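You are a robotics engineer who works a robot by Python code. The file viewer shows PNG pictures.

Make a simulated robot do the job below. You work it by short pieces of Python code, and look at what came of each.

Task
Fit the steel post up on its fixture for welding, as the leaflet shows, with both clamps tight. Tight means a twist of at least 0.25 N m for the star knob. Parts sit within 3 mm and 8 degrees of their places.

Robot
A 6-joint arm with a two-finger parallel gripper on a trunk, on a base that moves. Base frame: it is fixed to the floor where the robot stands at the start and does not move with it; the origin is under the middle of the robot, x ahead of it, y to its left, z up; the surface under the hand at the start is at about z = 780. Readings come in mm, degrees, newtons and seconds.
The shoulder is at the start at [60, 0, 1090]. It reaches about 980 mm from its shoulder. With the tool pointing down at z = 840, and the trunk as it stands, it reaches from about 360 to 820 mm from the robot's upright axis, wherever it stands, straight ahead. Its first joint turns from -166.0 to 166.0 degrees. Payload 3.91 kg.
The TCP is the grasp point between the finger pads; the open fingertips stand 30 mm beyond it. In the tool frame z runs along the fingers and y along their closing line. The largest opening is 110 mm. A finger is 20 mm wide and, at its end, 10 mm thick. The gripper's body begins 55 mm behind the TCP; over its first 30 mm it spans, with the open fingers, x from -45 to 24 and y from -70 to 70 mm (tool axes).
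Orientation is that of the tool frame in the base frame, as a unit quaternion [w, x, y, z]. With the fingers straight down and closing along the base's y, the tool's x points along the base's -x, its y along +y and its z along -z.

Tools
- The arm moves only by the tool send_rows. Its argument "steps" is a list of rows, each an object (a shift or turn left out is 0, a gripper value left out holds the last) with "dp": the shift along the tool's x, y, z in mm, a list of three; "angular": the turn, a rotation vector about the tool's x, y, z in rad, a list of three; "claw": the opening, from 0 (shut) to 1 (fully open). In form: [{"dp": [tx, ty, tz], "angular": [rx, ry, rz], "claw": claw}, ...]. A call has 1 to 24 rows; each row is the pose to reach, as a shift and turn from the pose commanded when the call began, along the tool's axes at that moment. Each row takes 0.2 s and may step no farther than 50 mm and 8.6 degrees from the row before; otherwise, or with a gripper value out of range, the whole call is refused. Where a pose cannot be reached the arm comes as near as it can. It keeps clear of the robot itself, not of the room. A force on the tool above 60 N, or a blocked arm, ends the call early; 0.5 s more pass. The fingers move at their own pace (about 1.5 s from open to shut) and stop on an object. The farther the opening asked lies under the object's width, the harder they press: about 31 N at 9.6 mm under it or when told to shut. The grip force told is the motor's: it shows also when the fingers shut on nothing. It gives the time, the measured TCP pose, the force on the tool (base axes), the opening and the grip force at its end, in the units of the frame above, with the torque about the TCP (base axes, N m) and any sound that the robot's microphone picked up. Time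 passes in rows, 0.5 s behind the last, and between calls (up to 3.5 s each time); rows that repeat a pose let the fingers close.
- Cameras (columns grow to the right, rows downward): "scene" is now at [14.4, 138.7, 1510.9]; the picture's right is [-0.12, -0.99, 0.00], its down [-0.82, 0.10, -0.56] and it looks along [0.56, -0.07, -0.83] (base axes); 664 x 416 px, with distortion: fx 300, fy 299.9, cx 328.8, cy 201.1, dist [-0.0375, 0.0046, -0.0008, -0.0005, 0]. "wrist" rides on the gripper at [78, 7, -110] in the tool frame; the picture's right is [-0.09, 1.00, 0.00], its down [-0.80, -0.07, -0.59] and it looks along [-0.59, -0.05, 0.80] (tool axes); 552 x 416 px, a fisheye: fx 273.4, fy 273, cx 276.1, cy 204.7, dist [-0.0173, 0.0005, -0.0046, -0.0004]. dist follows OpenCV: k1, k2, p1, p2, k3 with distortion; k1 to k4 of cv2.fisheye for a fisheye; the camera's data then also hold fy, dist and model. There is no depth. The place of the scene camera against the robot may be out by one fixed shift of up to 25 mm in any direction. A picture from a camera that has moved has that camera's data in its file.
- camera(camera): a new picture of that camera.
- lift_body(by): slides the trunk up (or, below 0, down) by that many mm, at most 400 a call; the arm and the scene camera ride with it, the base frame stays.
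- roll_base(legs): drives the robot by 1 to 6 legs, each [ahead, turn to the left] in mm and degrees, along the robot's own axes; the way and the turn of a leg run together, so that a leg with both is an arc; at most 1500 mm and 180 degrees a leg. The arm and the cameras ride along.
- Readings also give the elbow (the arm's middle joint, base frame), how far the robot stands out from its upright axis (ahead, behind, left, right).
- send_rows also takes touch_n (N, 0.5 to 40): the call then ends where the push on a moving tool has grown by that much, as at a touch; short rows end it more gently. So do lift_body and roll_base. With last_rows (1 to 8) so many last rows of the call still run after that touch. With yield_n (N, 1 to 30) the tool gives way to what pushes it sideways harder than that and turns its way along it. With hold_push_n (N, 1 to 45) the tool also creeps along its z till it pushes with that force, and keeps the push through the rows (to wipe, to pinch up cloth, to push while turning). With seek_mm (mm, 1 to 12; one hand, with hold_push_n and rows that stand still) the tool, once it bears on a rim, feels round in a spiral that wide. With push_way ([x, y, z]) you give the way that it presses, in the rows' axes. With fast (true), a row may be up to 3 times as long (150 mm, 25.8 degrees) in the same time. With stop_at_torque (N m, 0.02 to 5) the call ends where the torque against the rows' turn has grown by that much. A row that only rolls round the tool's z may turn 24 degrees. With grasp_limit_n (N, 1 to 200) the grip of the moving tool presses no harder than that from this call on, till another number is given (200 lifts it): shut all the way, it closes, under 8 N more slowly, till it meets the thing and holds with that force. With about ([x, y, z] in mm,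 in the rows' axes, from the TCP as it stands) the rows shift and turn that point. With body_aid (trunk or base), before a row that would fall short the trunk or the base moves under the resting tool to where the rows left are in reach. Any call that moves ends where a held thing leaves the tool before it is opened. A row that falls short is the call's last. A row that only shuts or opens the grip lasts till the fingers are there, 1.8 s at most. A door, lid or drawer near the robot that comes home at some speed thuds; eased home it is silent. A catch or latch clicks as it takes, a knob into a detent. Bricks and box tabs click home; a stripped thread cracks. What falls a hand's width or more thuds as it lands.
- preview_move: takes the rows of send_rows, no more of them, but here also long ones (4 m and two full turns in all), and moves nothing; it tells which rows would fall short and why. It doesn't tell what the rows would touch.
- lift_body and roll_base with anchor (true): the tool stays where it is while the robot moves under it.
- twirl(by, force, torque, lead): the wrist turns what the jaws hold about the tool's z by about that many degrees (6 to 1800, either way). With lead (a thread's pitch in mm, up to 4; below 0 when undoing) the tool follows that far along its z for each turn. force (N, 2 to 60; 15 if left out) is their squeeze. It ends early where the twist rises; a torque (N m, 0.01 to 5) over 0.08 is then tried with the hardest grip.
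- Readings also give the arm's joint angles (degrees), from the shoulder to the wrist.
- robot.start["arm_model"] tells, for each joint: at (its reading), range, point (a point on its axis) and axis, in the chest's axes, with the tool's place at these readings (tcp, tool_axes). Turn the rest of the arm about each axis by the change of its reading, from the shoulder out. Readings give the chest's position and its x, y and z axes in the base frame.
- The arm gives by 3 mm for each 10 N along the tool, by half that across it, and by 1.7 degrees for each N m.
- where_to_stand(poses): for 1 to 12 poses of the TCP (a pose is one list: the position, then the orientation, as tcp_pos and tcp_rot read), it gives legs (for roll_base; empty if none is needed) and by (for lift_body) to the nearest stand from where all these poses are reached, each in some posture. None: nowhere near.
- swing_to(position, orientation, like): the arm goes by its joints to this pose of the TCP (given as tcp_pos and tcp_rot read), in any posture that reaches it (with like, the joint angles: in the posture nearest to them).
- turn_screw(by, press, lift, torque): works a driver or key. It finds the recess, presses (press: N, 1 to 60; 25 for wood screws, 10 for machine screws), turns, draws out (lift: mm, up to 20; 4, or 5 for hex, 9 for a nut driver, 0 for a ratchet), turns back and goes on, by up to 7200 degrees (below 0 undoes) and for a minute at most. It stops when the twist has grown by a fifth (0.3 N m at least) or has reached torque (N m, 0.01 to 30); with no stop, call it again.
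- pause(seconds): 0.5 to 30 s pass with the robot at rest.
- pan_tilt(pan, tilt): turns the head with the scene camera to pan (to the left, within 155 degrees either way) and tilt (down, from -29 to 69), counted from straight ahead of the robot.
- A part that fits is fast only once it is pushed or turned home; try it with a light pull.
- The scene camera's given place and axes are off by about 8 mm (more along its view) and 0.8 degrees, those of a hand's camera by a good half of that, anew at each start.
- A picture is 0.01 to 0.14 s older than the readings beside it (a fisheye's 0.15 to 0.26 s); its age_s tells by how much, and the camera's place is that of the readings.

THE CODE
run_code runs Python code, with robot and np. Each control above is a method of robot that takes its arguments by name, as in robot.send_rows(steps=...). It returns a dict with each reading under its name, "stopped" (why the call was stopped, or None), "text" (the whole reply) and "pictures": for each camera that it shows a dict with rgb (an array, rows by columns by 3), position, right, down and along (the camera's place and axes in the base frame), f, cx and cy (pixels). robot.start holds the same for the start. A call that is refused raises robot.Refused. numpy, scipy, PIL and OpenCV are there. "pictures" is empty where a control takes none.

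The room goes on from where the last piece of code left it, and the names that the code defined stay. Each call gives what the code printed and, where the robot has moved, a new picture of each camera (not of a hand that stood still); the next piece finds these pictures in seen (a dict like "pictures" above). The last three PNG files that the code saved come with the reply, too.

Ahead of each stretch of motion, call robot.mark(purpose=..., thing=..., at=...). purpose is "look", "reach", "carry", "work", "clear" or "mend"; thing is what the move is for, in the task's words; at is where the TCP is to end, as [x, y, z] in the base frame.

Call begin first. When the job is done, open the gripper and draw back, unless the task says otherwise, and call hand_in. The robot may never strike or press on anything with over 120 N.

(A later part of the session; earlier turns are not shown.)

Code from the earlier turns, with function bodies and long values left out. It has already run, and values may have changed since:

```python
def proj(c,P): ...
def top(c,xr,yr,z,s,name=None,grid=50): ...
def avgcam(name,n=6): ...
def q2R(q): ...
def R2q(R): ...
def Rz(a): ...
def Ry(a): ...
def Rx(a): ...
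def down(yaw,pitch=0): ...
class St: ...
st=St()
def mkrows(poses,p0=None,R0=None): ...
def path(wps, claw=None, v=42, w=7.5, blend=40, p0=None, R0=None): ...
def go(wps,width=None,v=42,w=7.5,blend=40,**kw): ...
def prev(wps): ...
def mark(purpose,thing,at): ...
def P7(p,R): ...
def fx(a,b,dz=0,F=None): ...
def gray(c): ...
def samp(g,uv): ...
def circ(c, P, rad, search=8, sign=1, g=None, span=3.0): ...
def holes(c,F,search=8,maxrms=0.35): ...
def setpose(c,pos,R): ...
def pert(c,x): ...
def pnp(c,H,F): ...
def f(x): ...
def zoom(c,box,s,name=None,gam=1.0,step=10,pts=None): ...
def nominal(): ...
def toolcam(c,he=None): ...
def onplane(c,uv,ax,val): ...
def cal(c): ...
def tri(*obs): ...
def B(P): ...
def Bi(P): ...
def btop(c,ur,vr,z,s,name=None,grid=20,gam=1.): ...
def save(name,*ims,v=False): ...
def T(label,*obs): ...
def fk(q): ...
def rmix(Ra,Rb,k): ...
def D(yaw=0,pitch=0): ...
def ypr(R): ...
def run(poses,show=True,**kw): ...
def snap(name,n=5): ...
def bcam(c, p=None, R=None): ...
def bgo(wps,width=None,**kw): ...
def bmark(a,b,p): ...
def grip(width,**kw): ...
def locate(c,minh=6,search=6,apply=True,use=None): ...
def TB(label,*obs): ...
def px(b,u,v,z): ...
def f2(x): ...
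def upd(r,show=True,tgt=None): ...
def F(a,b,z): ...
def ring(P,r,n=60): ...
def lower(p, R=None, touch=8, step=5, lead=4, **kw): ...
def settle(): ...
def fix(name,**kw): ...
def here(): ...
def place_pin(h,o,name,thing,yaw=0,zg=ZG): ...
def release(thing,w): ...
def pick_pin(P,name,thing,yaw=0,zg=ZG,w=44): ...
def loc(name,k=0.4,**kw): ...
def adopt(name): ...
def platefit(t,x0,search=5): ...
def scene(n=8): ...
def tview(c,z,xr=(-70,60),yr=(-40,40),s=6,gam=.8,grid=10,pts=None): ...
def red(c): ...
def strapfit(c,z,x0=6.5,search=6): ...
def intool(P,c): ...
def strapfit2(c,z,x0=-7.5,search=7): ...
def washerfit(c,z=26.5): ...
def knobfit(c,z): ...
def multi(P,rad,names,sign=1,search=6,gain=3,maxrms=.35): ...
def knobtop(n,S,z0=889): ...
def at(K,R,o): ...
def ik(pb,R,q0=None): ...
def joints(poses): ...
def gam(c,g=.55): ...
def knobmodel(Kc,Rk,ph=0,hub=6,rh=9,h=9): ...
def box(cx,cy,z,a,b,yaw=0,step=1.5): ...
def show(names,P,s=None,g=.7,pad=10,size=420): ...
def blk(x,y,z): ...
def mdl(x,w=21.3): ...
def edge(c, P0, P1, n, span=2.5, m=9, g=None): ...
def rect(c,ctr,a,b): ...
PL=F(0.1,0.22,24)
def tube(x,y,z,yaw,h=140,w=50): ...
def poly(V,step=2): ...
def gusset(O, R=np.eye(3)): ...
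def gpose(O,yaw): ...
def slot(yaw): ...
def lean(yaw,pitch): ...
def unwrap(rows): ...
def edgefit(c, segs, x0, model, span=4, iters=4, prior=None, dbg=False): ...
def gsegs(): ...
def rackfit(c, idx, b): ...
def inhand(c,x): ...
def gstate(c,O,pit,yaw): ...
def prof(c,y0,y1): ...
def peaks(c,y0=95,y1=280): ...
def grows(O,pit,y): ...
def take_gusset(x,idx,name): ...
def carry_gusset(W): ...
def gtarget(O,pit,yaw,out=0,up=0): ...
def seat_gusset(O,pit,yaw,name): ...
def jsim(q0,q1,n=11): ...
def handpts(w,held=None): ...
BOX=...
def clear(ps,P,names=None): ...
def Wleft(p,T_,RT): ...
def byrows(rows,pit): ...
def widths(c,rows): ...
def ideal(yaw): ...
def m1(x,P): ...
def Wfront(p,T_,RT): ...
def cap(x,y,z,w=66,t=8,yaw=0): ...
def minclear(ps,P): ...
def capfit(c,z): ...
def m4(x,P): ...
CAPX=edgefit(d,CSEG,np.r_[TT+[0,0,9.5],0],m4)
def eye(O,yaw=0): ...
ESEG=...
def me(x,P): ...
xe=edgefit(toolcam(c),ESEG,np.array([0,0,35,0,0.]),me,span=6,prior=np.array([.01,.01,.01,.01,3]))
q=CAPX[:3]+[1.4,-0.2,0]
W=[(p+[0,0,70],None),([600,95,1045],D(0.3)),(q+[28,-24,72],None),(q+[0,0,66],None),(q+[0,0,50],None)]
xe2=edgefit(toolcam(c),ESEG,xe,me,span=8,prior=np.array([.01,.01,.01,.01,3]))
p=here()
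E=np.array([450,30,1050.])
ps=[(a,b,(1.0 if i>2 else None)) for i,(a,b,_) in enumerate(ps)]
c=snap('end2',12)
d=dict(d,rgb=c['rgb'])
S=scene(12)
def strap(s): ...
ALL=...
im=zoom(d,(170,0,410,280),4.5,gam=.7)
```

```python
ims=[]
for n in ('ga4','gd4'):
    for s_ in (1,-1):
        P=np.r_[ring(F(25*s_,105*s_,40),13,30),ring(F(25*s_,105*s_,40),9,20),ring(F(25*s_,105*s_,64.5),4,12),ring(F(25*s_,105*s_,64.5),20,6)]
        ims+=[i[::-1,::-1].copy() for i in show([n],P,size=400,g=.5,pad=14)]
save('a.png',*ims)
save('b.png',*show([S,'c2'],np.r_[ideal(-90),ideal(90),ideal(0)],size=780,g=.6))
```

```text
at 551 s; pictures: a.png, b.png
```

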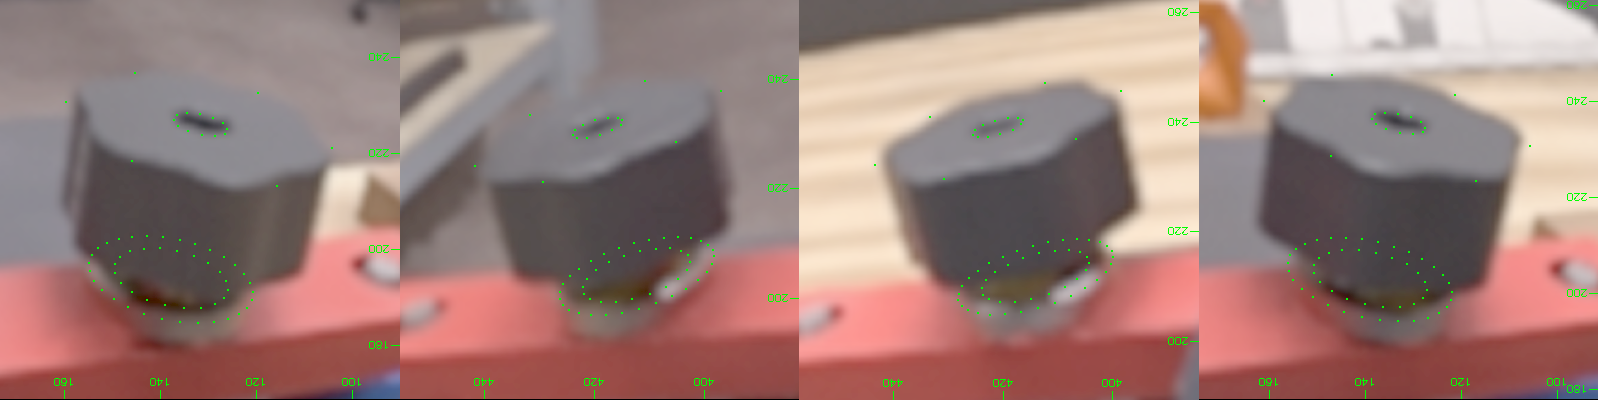

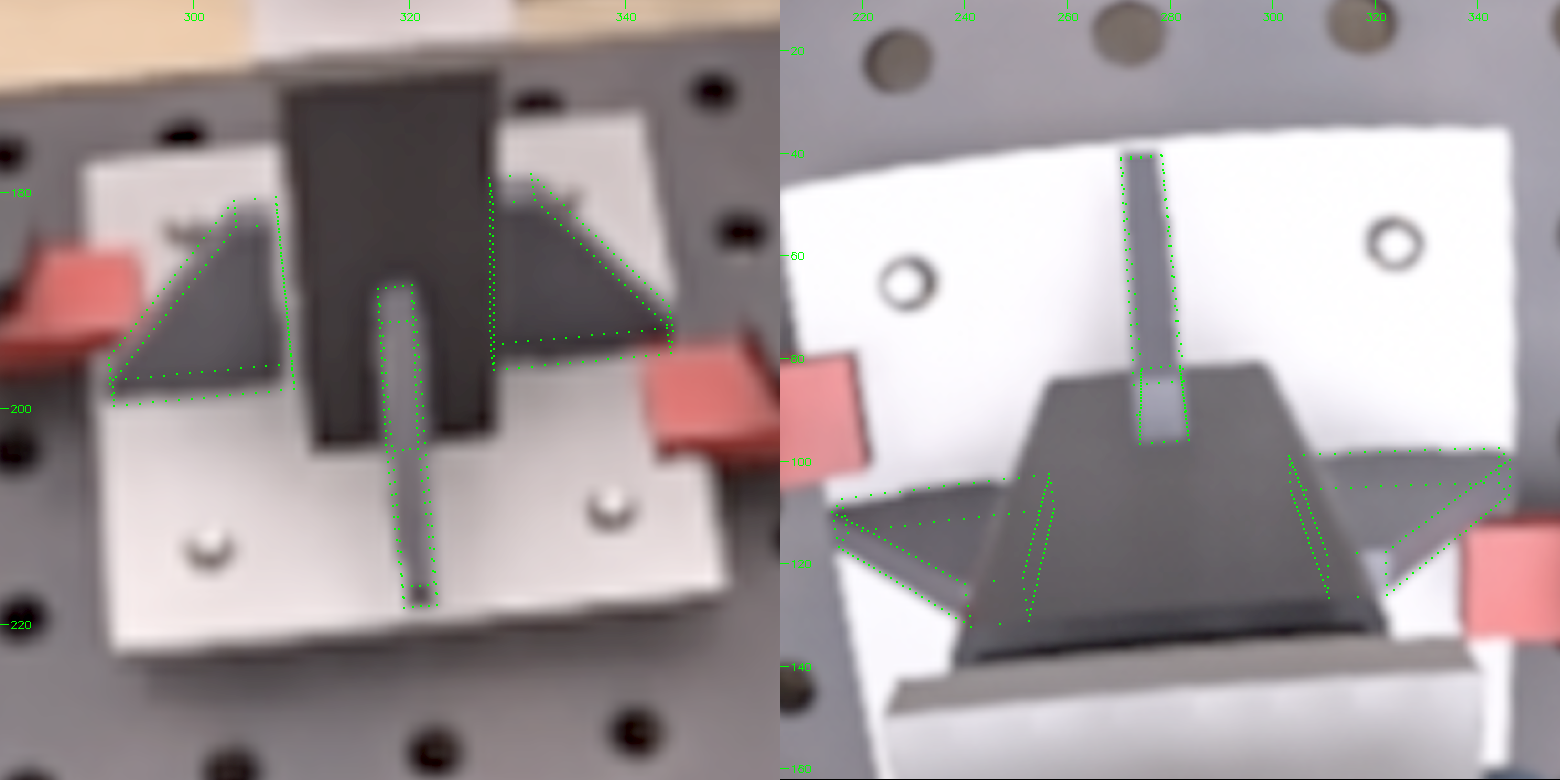

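Request:
hand_in()

```text
Handed in.
```

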